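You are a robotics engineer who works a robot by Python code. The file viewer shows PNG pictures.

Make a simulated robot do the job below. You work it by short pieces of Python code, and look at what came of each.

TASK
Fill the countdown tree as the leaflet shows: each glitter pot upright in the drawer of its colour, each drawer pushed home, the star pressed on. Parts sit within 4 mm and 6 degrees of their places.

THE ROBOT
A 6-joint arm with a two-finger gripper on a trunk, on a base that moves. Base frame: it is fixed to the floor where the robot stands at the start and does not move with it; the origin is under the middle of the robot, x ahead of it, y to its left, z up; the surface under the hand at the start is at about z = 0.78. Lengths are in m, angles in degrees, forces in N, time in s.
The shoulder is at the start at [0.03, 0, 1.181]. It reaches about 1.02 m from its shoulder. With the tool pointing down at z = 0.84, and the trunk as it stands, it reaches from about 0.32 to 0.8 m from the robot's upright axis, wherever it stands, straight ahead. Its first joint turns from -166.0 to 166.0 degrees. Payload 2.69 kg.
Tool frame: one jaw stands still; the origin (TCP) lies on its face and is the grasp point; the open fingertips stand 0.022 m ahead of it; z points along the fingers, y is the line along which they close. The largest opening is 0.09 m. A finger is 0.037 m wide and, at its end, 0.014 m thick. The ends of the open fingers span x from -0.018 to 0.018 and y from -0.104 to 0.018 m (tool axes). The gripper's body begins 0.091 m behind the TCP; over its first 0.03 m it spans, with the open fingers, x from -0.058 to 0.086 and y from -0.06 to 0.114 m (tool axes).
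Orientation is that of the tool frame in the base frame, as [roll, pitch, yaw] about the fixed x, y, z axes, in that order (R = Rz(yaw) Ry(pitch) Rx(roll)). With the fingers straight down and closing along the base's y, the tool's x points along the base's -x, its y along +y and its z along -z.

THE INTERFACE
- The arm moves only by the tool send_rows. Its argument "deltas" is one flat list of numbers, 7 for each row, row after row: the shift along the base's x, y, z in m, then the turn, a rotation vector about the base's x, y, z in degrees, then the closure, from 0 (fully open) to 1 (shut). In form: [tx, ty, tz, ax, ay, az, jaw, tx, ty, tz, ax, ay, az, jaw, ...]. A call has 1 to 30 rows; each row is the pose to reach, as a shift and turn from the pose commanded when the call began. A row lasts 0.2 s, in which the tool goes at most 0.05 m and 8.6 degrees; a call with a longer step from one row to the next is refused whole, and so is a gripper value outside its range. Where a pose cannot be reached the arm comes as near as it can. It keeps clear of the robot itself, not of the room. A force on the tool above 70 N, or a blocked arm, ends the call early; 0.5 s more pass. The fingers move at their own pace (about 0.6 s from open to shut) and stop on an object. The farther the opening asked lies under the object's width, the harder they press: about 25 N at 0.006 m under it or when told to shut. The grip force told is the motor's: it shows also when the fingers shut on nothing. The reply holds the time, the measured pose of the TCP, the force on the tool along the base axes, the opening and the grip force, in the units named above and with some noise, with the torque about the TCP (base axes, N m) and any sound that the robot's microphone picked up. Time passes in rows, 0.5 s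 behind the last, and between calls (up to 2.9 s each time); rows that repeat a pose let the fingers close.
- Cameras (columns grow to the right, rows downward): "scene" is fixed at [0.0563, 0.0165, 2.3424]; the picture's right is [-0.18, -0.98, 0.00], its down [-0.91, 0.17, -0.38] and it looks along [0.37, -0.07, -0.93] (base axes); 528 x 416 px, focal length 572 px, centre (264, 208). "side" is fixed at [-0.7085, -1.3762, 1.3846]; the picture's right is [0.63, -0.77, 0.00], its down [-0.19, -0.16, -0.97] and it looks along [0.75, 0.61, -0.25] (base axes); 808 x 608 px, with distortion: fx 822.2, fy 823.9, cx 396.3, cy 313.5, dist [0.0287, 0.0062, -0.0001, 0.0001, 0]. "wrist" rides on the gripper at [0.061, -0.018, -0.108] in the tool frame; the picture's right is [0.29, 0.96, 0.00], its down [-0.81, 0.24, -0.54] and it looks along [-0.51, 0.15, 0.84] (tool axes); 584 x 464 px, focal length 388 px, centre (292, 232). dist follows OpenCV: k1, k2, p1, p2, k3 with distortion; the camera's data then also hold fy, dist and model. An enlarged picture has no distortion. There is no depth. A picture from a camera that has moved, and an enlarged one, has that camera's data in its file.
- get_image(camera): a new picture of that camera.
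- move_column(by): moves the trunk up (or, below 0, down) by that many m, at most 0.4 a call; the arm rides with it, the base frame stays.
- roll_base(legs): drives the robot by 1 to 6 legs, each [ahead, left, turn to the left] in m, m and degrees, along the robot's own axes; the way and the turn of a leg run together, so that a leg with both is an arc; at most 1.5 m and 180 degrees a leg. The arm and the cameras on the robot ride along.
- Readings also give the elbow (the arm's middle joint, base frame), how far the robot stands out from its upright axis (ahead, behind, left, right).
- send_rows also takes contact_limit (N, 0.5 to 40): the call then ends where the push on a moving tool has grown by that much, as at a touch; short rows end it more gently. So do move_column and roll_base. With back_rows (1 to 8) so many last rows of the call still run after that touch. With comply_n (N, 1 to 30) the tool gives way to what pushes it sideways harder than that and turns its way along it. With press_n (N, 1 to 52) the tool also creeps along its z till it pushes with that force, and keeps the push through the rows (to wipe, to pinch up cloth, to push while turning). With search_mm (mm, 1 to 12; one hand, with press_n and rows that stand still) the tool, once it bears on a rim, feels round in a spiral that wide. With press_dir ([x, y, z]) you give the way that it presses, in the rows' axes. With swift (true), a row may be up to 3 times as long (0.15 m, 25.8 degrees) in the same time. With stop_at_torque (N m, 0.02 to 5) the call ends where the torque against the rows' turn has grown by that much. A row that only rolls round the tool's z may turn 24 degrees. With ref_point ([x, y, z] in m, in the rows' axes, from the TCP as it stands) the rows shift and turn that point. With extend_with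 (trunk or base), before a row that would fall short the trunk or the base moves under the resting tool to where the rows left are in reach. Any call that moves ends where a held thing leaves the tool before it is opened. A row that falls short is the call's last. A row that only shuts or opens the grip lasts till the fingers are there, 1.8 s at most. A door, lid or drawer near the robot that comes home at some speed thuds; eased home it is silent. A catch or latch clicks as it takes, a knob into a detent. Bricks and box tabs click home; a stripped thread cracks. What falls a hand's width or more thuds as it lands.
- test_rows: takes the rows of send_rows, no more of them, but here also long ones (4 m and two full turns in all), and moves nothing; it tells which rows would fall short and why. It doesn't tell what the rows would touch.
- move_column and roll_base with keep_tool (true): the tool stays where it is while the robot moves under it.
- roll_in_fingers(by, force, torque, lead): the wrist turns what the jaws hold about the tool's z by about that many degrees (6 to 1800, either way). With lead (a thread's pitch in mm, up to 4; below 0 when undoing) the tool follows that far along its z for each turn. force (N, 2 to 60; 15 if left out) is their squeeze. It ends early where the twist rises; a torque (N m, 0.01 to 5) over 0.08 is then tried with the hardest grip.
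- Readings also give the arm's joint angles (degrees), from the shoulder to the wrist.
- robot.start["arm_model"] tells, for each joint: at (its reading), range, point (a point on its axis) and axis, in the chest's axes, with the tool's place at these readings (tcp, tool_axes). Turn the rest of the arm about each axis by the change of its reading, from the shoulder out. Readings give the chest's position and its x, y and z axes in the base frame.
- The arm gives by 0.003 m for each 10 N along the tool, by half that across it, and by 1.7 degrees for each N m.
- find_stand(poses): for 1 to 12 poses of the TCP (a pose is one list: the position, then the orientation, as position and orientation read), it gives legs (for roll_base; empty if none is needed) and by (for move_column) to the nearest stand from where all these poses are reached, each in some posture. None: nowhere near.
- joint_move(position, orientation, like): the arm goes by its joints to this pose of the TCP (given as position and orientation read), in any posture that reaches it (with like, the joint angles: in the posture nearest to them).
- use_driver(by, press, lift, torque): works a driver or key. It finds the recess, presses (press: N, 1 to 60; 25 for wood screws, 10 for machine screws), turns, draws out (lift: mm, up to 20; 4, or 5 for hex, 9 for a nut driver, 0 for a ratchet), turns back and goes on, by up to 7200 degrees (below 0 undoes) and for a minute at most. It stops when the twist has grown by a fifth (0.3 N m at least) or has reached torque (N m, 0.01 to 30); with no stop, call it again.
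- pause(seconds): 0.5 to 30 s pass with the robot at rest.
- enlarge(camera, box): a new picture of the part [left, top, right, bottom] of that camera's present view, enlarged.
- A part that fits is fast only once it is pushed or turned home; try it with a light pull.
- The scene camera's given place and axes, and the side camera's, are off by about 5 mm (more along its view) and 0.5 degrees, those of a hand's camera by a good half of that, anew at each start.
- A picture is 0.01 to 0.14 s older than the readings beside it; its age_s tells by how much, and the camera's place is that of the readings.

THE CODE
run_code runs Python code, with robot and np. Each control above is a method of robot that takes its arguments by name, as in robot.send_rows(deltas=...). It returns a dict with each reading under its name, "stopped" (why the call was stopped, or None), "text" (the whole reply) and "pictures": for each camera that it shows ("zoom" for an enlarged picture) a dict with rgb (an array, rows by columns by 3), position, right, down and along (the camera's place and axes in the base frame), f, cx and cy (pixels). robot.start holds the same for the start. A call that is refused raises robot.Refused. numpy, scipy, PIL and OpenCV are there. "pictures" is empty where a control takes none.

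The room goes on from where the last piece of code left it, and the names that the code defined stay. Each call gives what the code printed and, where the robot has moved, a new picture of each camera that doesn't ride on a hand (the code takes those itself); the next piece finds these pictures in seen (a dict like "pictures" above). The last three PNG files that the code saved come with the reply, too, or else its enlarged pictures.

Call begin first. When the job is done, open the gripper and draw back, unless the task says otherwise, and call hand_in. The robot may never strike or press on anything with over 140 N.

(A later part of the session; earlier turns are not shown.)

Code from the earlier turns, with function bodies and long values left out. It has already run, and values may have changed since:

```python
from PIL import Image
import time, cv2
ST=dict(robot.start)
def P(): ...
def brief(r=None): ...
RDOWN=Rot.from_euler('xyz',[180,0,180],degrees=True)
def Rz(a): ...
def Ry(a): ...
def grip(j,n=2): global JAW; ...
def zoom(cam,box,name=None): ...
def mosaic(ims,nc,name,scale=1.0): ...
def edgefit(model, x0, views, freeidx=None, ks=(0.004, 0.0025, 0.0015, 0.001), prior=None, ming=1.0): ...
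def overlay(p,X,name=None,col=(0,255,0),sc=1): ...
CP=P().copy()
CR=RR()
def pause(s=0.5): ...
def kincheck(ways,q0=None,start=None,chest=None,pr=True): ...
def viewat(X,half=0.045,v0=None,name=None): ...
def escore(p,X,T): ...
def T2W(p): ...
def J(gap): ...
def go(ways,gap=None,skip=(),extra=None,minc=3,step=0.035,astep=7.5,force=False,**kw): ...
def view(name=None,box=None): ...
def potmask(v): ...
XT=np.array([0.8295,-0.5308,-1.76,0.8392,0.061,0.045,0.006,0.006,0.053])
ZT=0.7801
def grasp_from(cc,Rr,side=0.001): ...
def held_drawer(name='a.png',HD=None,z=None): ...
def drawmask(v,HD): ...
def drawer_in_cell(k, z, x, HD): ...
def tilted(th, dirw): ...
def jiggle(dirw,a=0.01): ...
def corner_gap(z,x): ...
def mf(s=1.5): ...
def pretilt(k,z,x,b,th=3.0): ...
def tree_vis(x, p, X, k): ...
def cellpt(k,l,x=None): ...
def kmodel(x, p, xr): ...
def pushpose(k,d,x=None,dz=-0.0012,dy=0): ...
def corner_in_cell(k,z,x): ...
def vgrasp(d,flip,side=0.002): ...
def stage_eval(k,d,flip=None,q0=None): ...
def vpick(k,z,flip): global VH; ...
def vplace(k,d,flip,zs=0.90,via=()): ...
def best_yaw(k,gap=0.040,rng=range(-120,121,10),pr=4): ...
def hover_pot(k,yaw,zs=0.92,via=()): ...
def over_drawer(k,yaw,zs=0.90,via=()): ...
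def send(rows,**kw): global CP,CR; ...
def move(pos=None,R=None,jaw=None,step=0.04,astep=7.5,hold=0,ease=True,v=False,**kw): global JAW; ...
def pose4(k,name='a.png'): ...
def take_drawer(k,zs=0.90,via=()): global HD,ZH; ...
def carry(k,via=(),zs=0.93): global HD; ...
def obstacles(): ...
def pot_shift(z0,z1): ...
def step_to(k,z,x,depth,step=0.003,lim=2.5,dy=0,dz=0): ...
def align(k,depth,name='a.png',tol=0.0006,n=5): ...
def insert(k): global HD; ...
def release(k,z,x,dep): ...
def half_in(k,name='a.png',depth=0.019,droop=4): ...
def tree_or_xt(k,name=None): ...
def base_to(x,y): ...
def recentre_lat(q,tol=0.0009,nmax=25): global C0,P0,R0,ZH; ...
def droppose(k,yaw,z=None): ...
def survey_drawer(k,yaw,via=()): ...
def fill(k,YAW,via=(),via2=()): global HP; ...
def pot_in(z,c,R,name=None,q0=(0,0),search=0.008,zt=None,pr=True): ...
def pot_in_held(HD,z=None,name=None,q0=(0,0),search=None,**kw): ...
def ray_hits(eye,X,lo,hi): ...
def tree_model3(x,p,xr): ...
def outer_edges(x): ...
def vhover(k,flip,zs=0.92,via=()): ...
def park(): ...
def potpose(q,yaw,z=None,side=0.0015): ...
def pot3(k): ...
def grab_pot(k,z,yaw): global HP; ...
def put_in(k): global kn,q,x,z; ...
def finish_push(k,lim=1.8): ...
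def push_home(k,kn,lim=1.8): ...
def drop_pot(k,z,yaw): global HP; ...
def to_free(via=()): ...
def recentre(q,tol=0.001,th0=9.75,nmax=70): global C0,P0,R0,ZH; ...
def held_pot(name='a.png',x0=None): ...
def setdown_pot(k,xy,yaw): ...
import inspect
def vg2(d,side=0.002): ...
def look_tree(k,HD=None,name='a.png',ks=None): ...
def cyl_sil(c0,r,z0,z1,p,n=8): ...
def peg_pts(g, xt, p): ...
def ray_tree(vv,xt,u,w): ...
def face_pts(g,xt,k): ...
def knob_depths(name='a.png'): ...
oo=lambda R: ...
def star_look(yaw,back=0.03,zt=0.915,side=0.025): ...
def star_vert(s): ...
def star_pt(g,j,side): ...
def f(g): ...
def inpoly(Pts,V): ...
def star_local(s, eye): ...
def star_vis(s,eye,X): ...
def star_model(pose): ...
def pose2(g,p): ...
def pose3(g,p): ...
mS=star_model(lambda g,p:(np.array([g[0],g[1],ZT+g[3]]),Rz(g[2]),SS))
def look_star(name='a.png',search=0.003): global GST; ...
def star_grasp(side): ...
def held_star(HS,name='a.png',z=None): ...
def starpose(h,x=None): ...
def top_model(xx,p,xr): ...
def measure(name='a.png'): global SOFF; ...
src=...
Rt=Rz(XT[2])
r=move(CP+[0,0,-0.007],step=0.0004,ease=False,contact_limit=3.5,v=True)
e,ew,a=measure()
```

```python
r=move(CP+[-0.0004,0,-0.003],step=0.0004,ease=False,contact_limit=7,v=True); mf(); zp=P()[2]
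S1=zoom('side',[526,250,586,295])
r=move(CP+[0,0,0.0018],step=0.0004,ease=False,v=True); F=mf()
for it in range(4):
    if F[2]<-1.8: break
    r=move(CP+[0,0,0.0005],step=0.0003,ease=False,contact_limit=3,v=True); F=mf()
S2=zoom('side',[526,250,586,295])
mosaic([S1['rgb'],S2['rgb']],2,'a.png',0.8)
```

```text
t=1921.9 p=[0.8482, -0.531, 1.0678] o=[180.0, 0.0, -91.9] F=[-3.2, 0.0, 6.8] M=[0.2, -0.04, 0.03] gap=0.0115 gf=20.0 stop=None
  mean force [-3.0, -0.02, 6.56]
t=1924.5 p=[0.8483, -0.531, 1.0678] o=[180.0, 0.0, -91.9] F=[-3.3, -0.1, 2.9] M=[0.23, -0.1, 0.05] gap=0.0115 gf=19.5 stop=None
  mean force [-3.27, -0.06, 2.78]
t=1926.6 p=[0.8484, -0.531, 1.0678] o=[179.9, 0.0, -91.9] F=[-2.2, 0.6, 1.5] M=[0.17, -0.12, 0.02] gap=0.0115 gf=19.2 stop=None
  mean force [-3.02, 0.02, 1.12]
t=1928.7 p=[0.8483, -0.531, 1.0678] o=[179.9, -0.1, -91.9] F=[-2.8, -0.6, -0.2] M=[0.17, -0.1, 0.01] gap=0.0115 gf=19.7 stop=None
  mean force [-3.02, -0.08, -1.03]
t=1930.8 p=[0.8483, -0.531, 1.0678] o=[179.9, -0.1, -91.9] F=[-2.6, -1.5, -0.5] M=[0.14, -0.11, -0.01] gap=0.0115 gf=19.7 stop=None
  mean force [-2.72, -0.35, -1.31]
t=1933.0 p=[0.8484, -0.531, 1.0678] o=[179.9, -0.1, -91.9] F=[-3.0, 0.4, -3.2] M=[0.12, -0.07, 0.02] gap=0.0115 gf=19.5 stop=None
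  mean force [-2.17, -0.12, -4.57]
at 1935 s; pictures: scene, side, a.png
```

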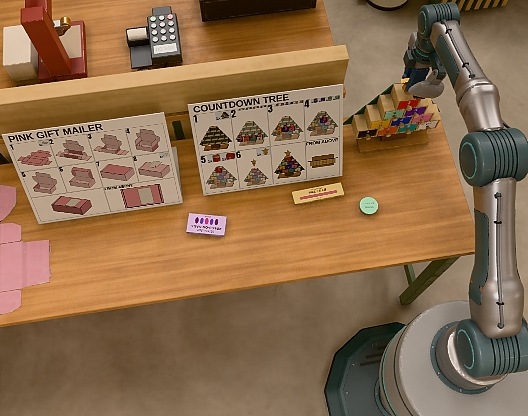

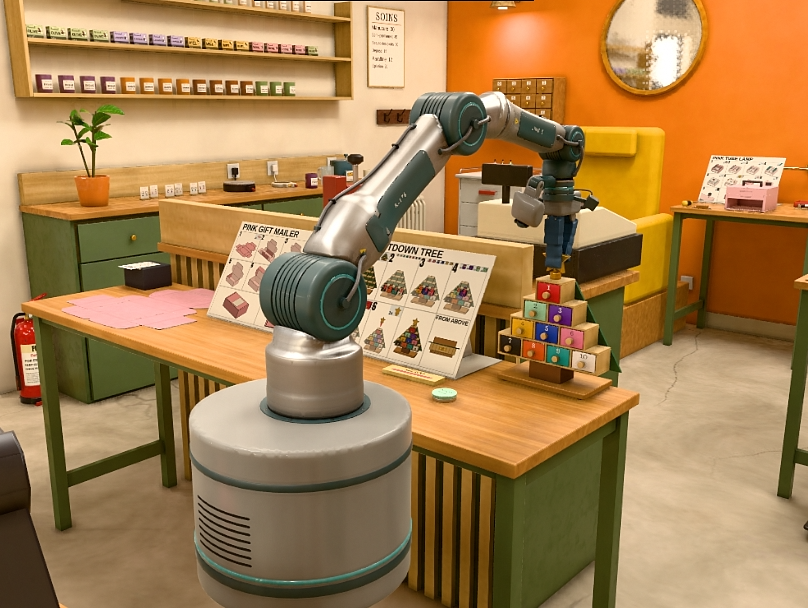

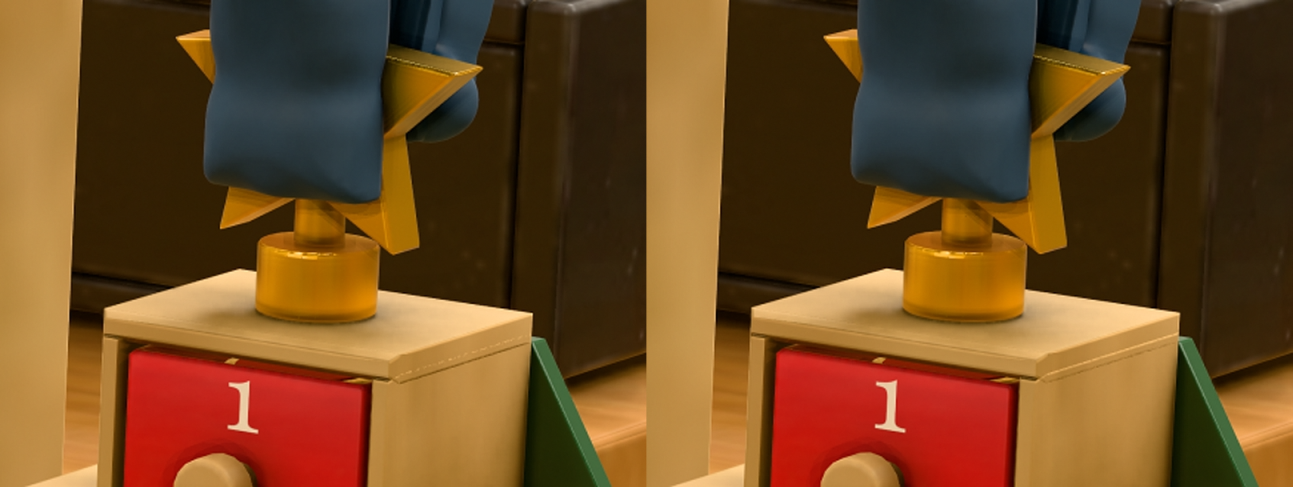

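```python
r=move(CP+[-0.0007,0,-0.0013],step=0.0004,ease=False,v=True); F=mf()
grip(J(0.012),1); grip(J(0.016),1); grip(J(0.030),2); mf()
move(CP+Rt.apply([-0.005,0,0]),step=0.0015,contact_limit=3); mf()
move(CP+[0,0,0.068],step=0.006,contact_limit=3,v=True)
if ST['stopped']: raise RuntimeError('touched')
pause(); v=view(); zz=viewat(T2W([0.0265,0,1.055]),0.05,v)
g0=np.r_[T2W([0.0265,0,0])[:2],XT[2],1.0191-ZT]
X,T=mS(g0,zz,g0); C=[(escore(zz,X+[dx,dy,0],T),dx,dy) for dx in np.arange(-0.004,0.0041,0.0005) for dy in np.arange(-0.004,0.0041,0.0005)]
g0[:2]+=max(C)[1:]; zz['nomask']=False
g,i_=edgefit(mS,g0,[zz],ks=(0.001,0.0007,0.0005),prior=lambda y:np.r_[(y[3]-g0[3])*1000]); print(g,i_,'yaw vs tree',g[2]-XT[2])
mosaic([v['rgb'][::-1,::-1],overlay(zz,mS(g,zz,g)[0])[::-1,::-1]],2,'a.png'); zoom('side',[516,228,596,288],'b.png')
```

```text
t=1935.8 p=[0.8482, -0.531, 1.0678] o=[180.0, -0.1, -91.9] F=[1.3, -0.6, 0.0] M=[0.12, -0.14, -0.01] gap=0.0115 gf=19.7 stop=None
  mean force [1.89, -0.53, 0.64]
  mean force [-0.11, 0.08, 0.17]
  mean force [0.08, -0.12, 0.03]
t=1948.8 p=[0.8443, -0.5299, 1.1356] o=[179.9, -0.1, -91.8] F=[0.7, -1.2, 0.0] M=[-0.04, -0.02, -0.02] gap=0.0295 gf=0.1 stop=None
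[ 0.8551 -0.5304 -1.8512  0.2411] {'n': 152, 'med': 0.151, 'inl': 0.99} yaw vs tree -0.23118018961252118
at 1949 s; pictures: scene, side, a.png, b.png
```

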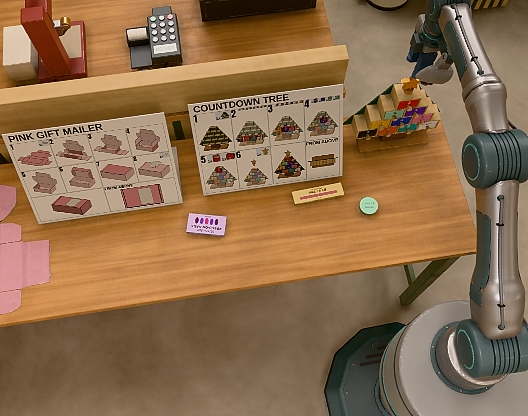

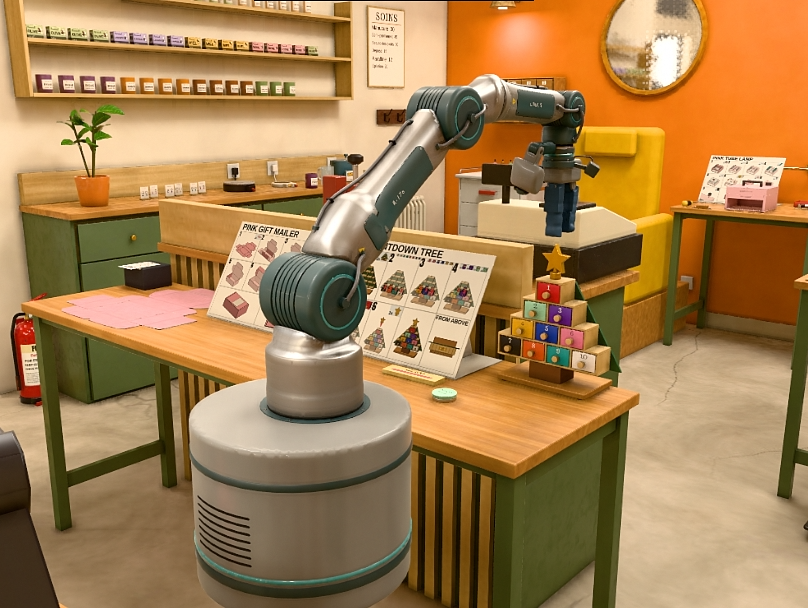

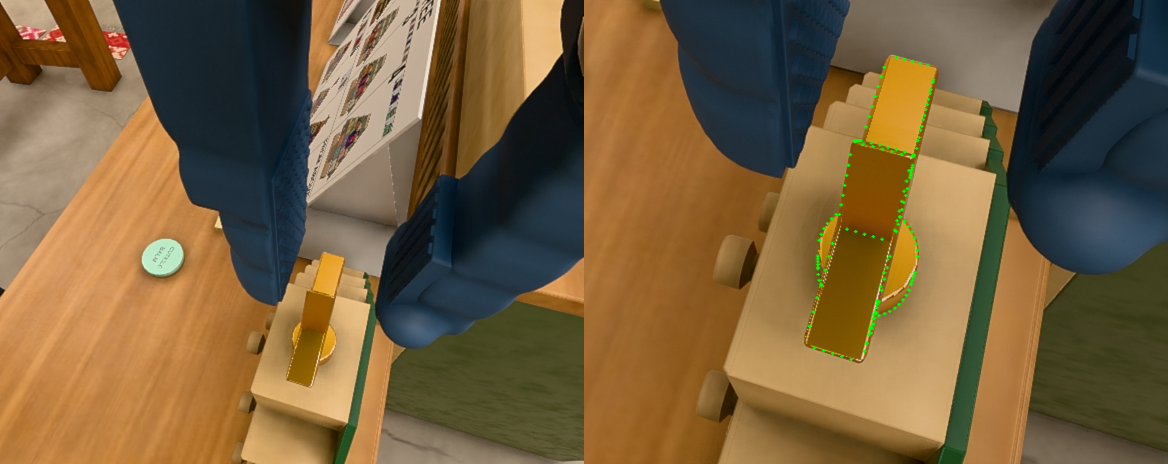

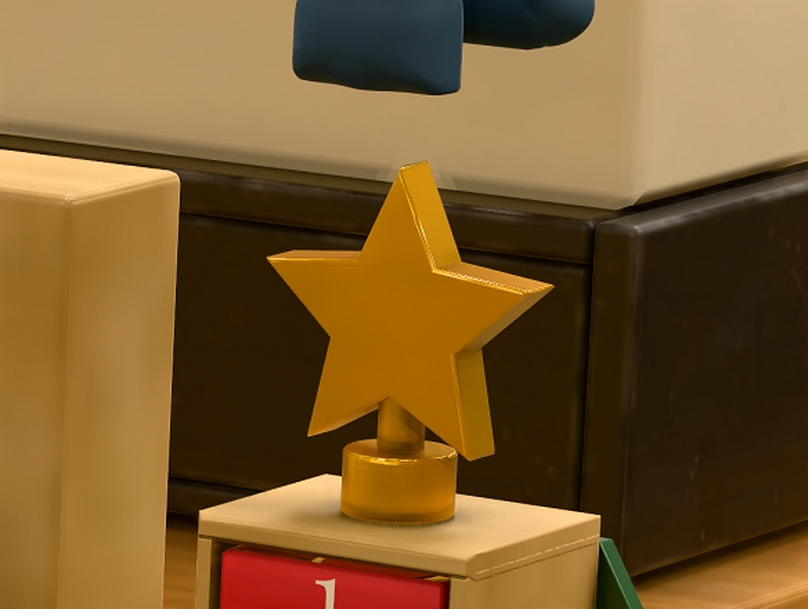

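```python
STAR=None
print(go([(np.array([0.84,-0.53,1.145]),CR),(np.array([0.68,-0.52,1.145]),CR)],step=0.025))
Rv=Rz(XT[2])*Ry(-25)*RDOWN
W=[(np.array([0.66,-0.48,1.10]),Rz(XT[2])*RDOWN),(np.array([0.66,-0.45,1.04]),Rv)]
kincheck(W); print(go(W,gap=0.09,step=0.03))
pause(); v=view(); zz=viewat(T2W([0,0,0.95]),0.17,v); Image.fromarray(cv2.resize(zz['rgb'],None,fx=1.6,fy=1.6)[::-1,::-1]).save('a.png')
zoom('side',[440,230,680,410],'b.png')
now=robot.get_image(camera='scene')['pictures']['scene']['rgb']; st=robot.start['pictures']['scene']['rgb']
mosaic([st,now],2,'c.png',1.4)
```

```text
(98.9, 'fix', 'tree3')
   kin [ 0.66 -0.48  1.1 ] [ -2.  18.   0. 100.  -0.  62.   4.] min j6 62 margin 46 err 0.0000 
   kin [ 0.66 -0.45  1.04] [ -7.  12.   0. 124. -11.  21.  18.] min j6 21 margin 23 err 0.0000 
(128.6, 'mov', 'tree3')
at 1959 s; pictures: scene, side, a.png, b.png, c.png
```

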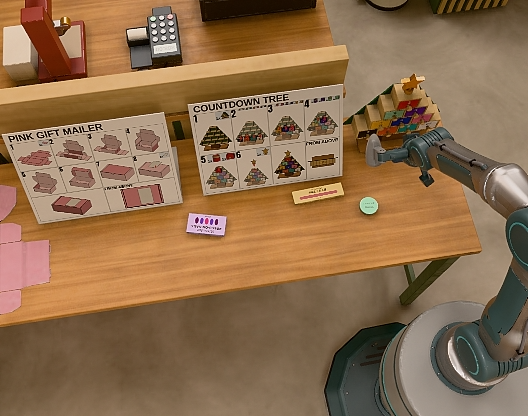

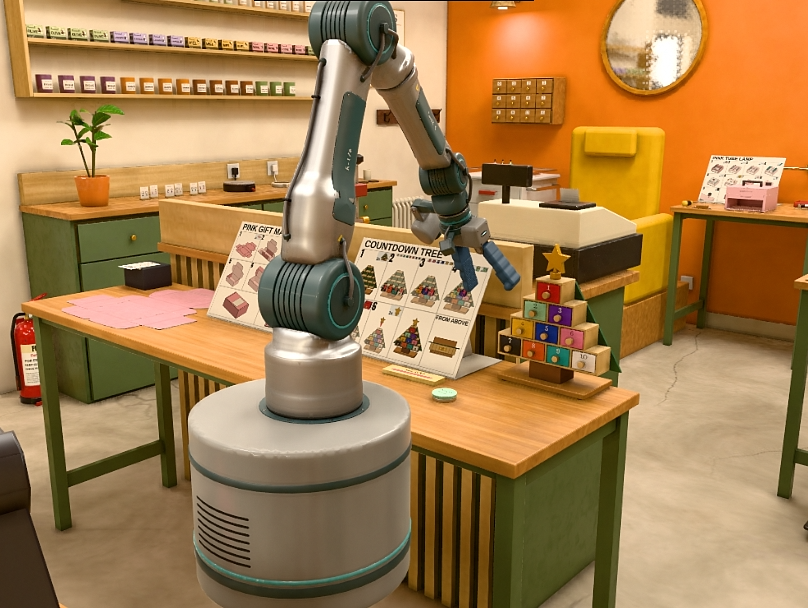

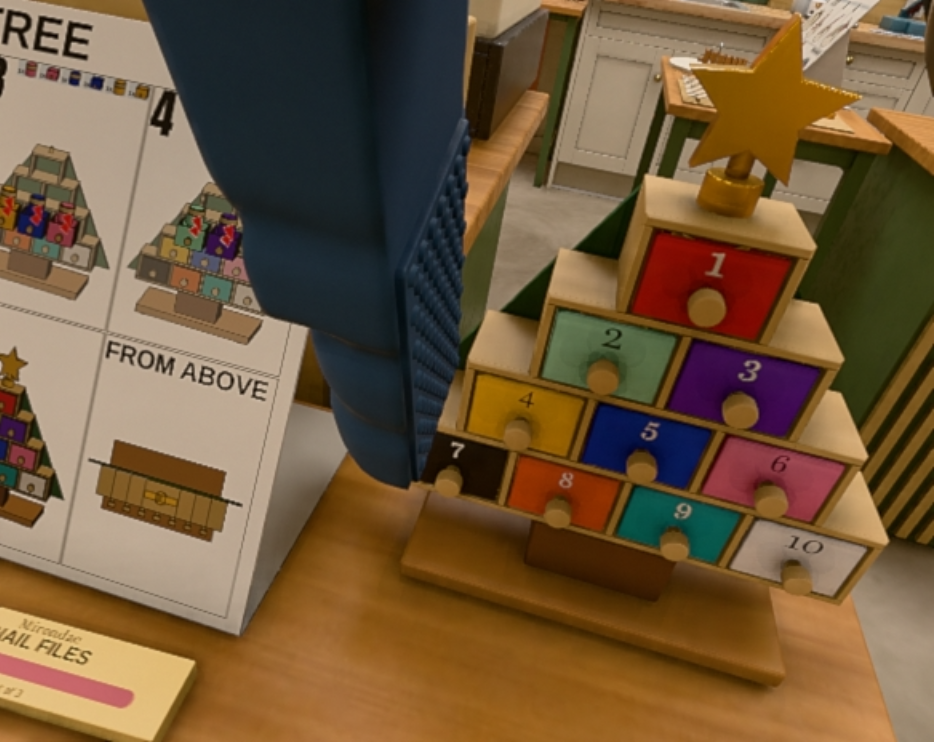

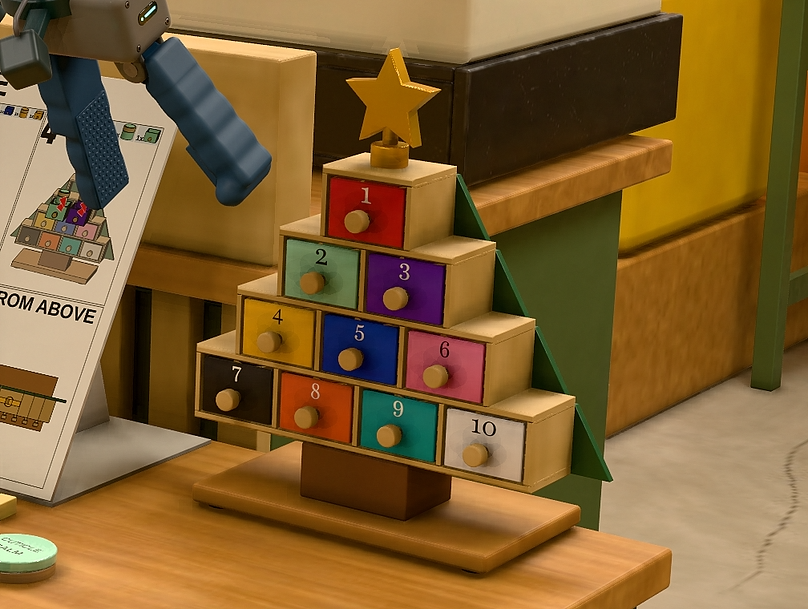

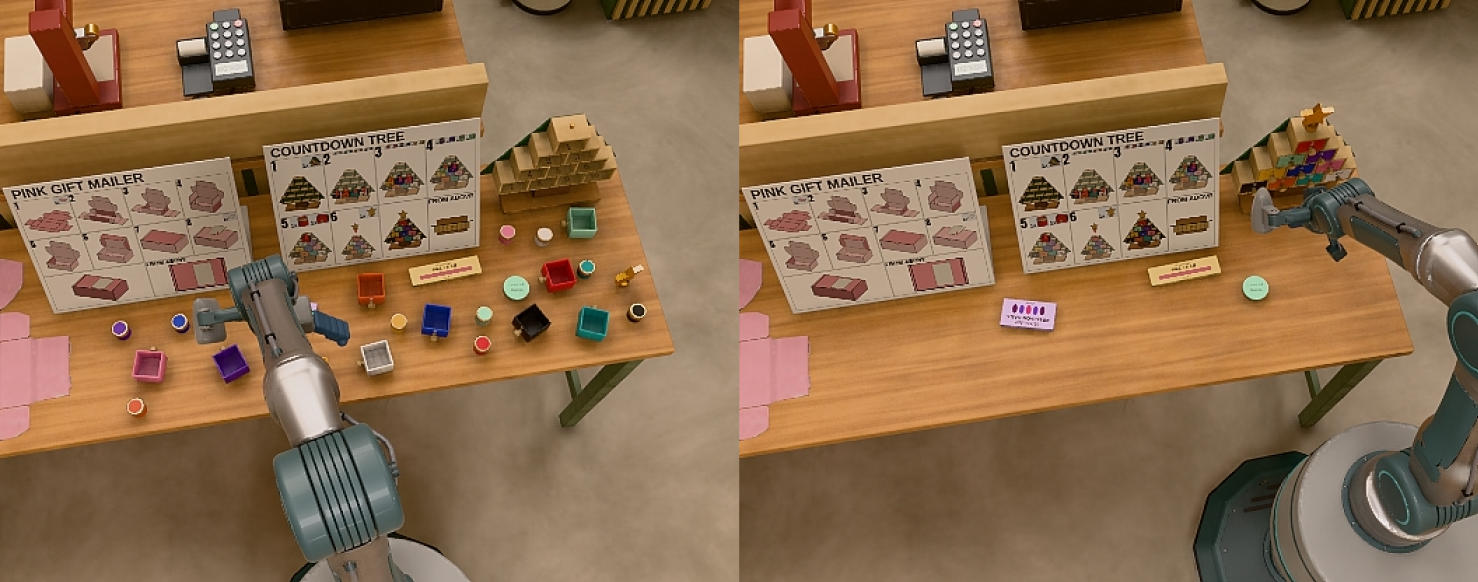

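```python
print(go([(np.array([0.62,-0.46,1.10]),Rz(XT[2])*RDOWN),(np.array([0.54,-0.46,1.12]),RDOWN)],gap=0.09,step=0.03))
robot.pause(seconds=2); print(brief())
zoom('side',[470,230,650,410],'a.png')
```

```text
(160.2, 'fix', 'tk30')
t=1962.2 p=[0.5384, -0.4599, 1.1223] o=[-179.9, -0.7, 179.9] F=[0.5, -0.5, 0.2] M=[0.02, -0.01, 0.04] gap=0.09 gf=0.0 stop=None
at 1964 s; pictures: scene, side, a.png
```

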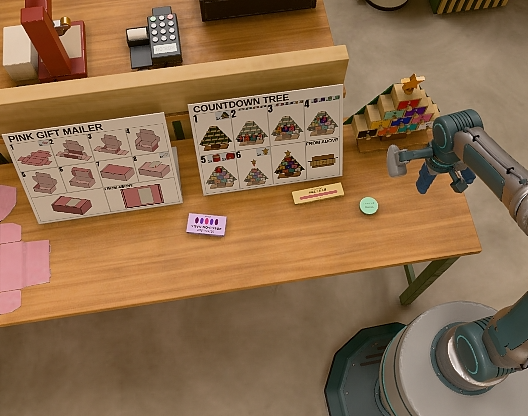

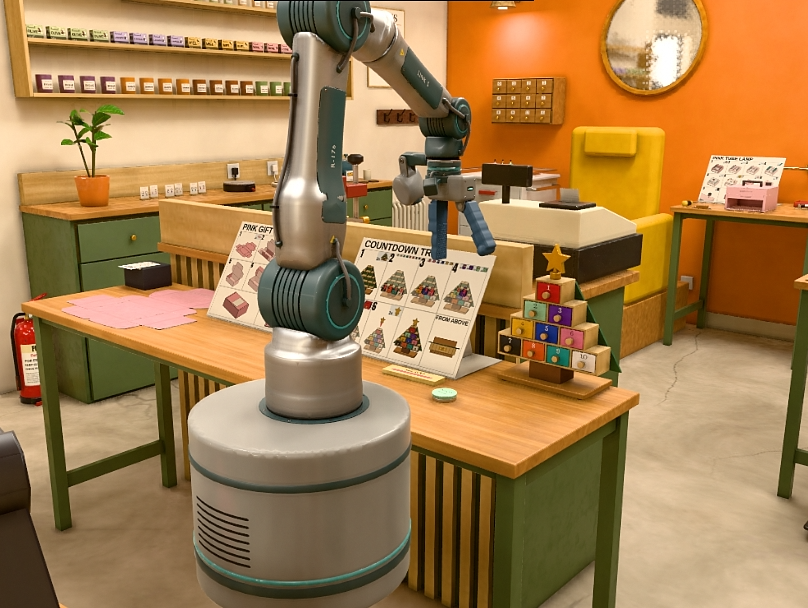

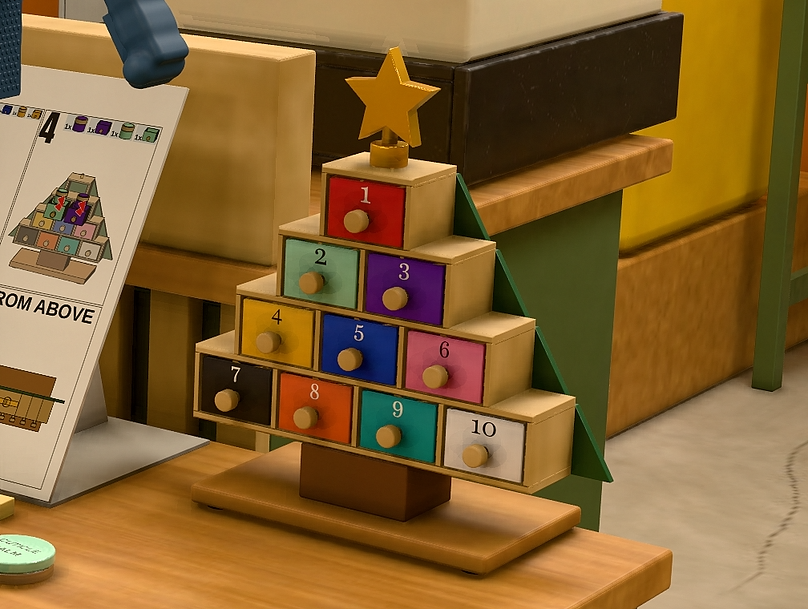

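Request:
hand_in()

```text
Handed in.
```

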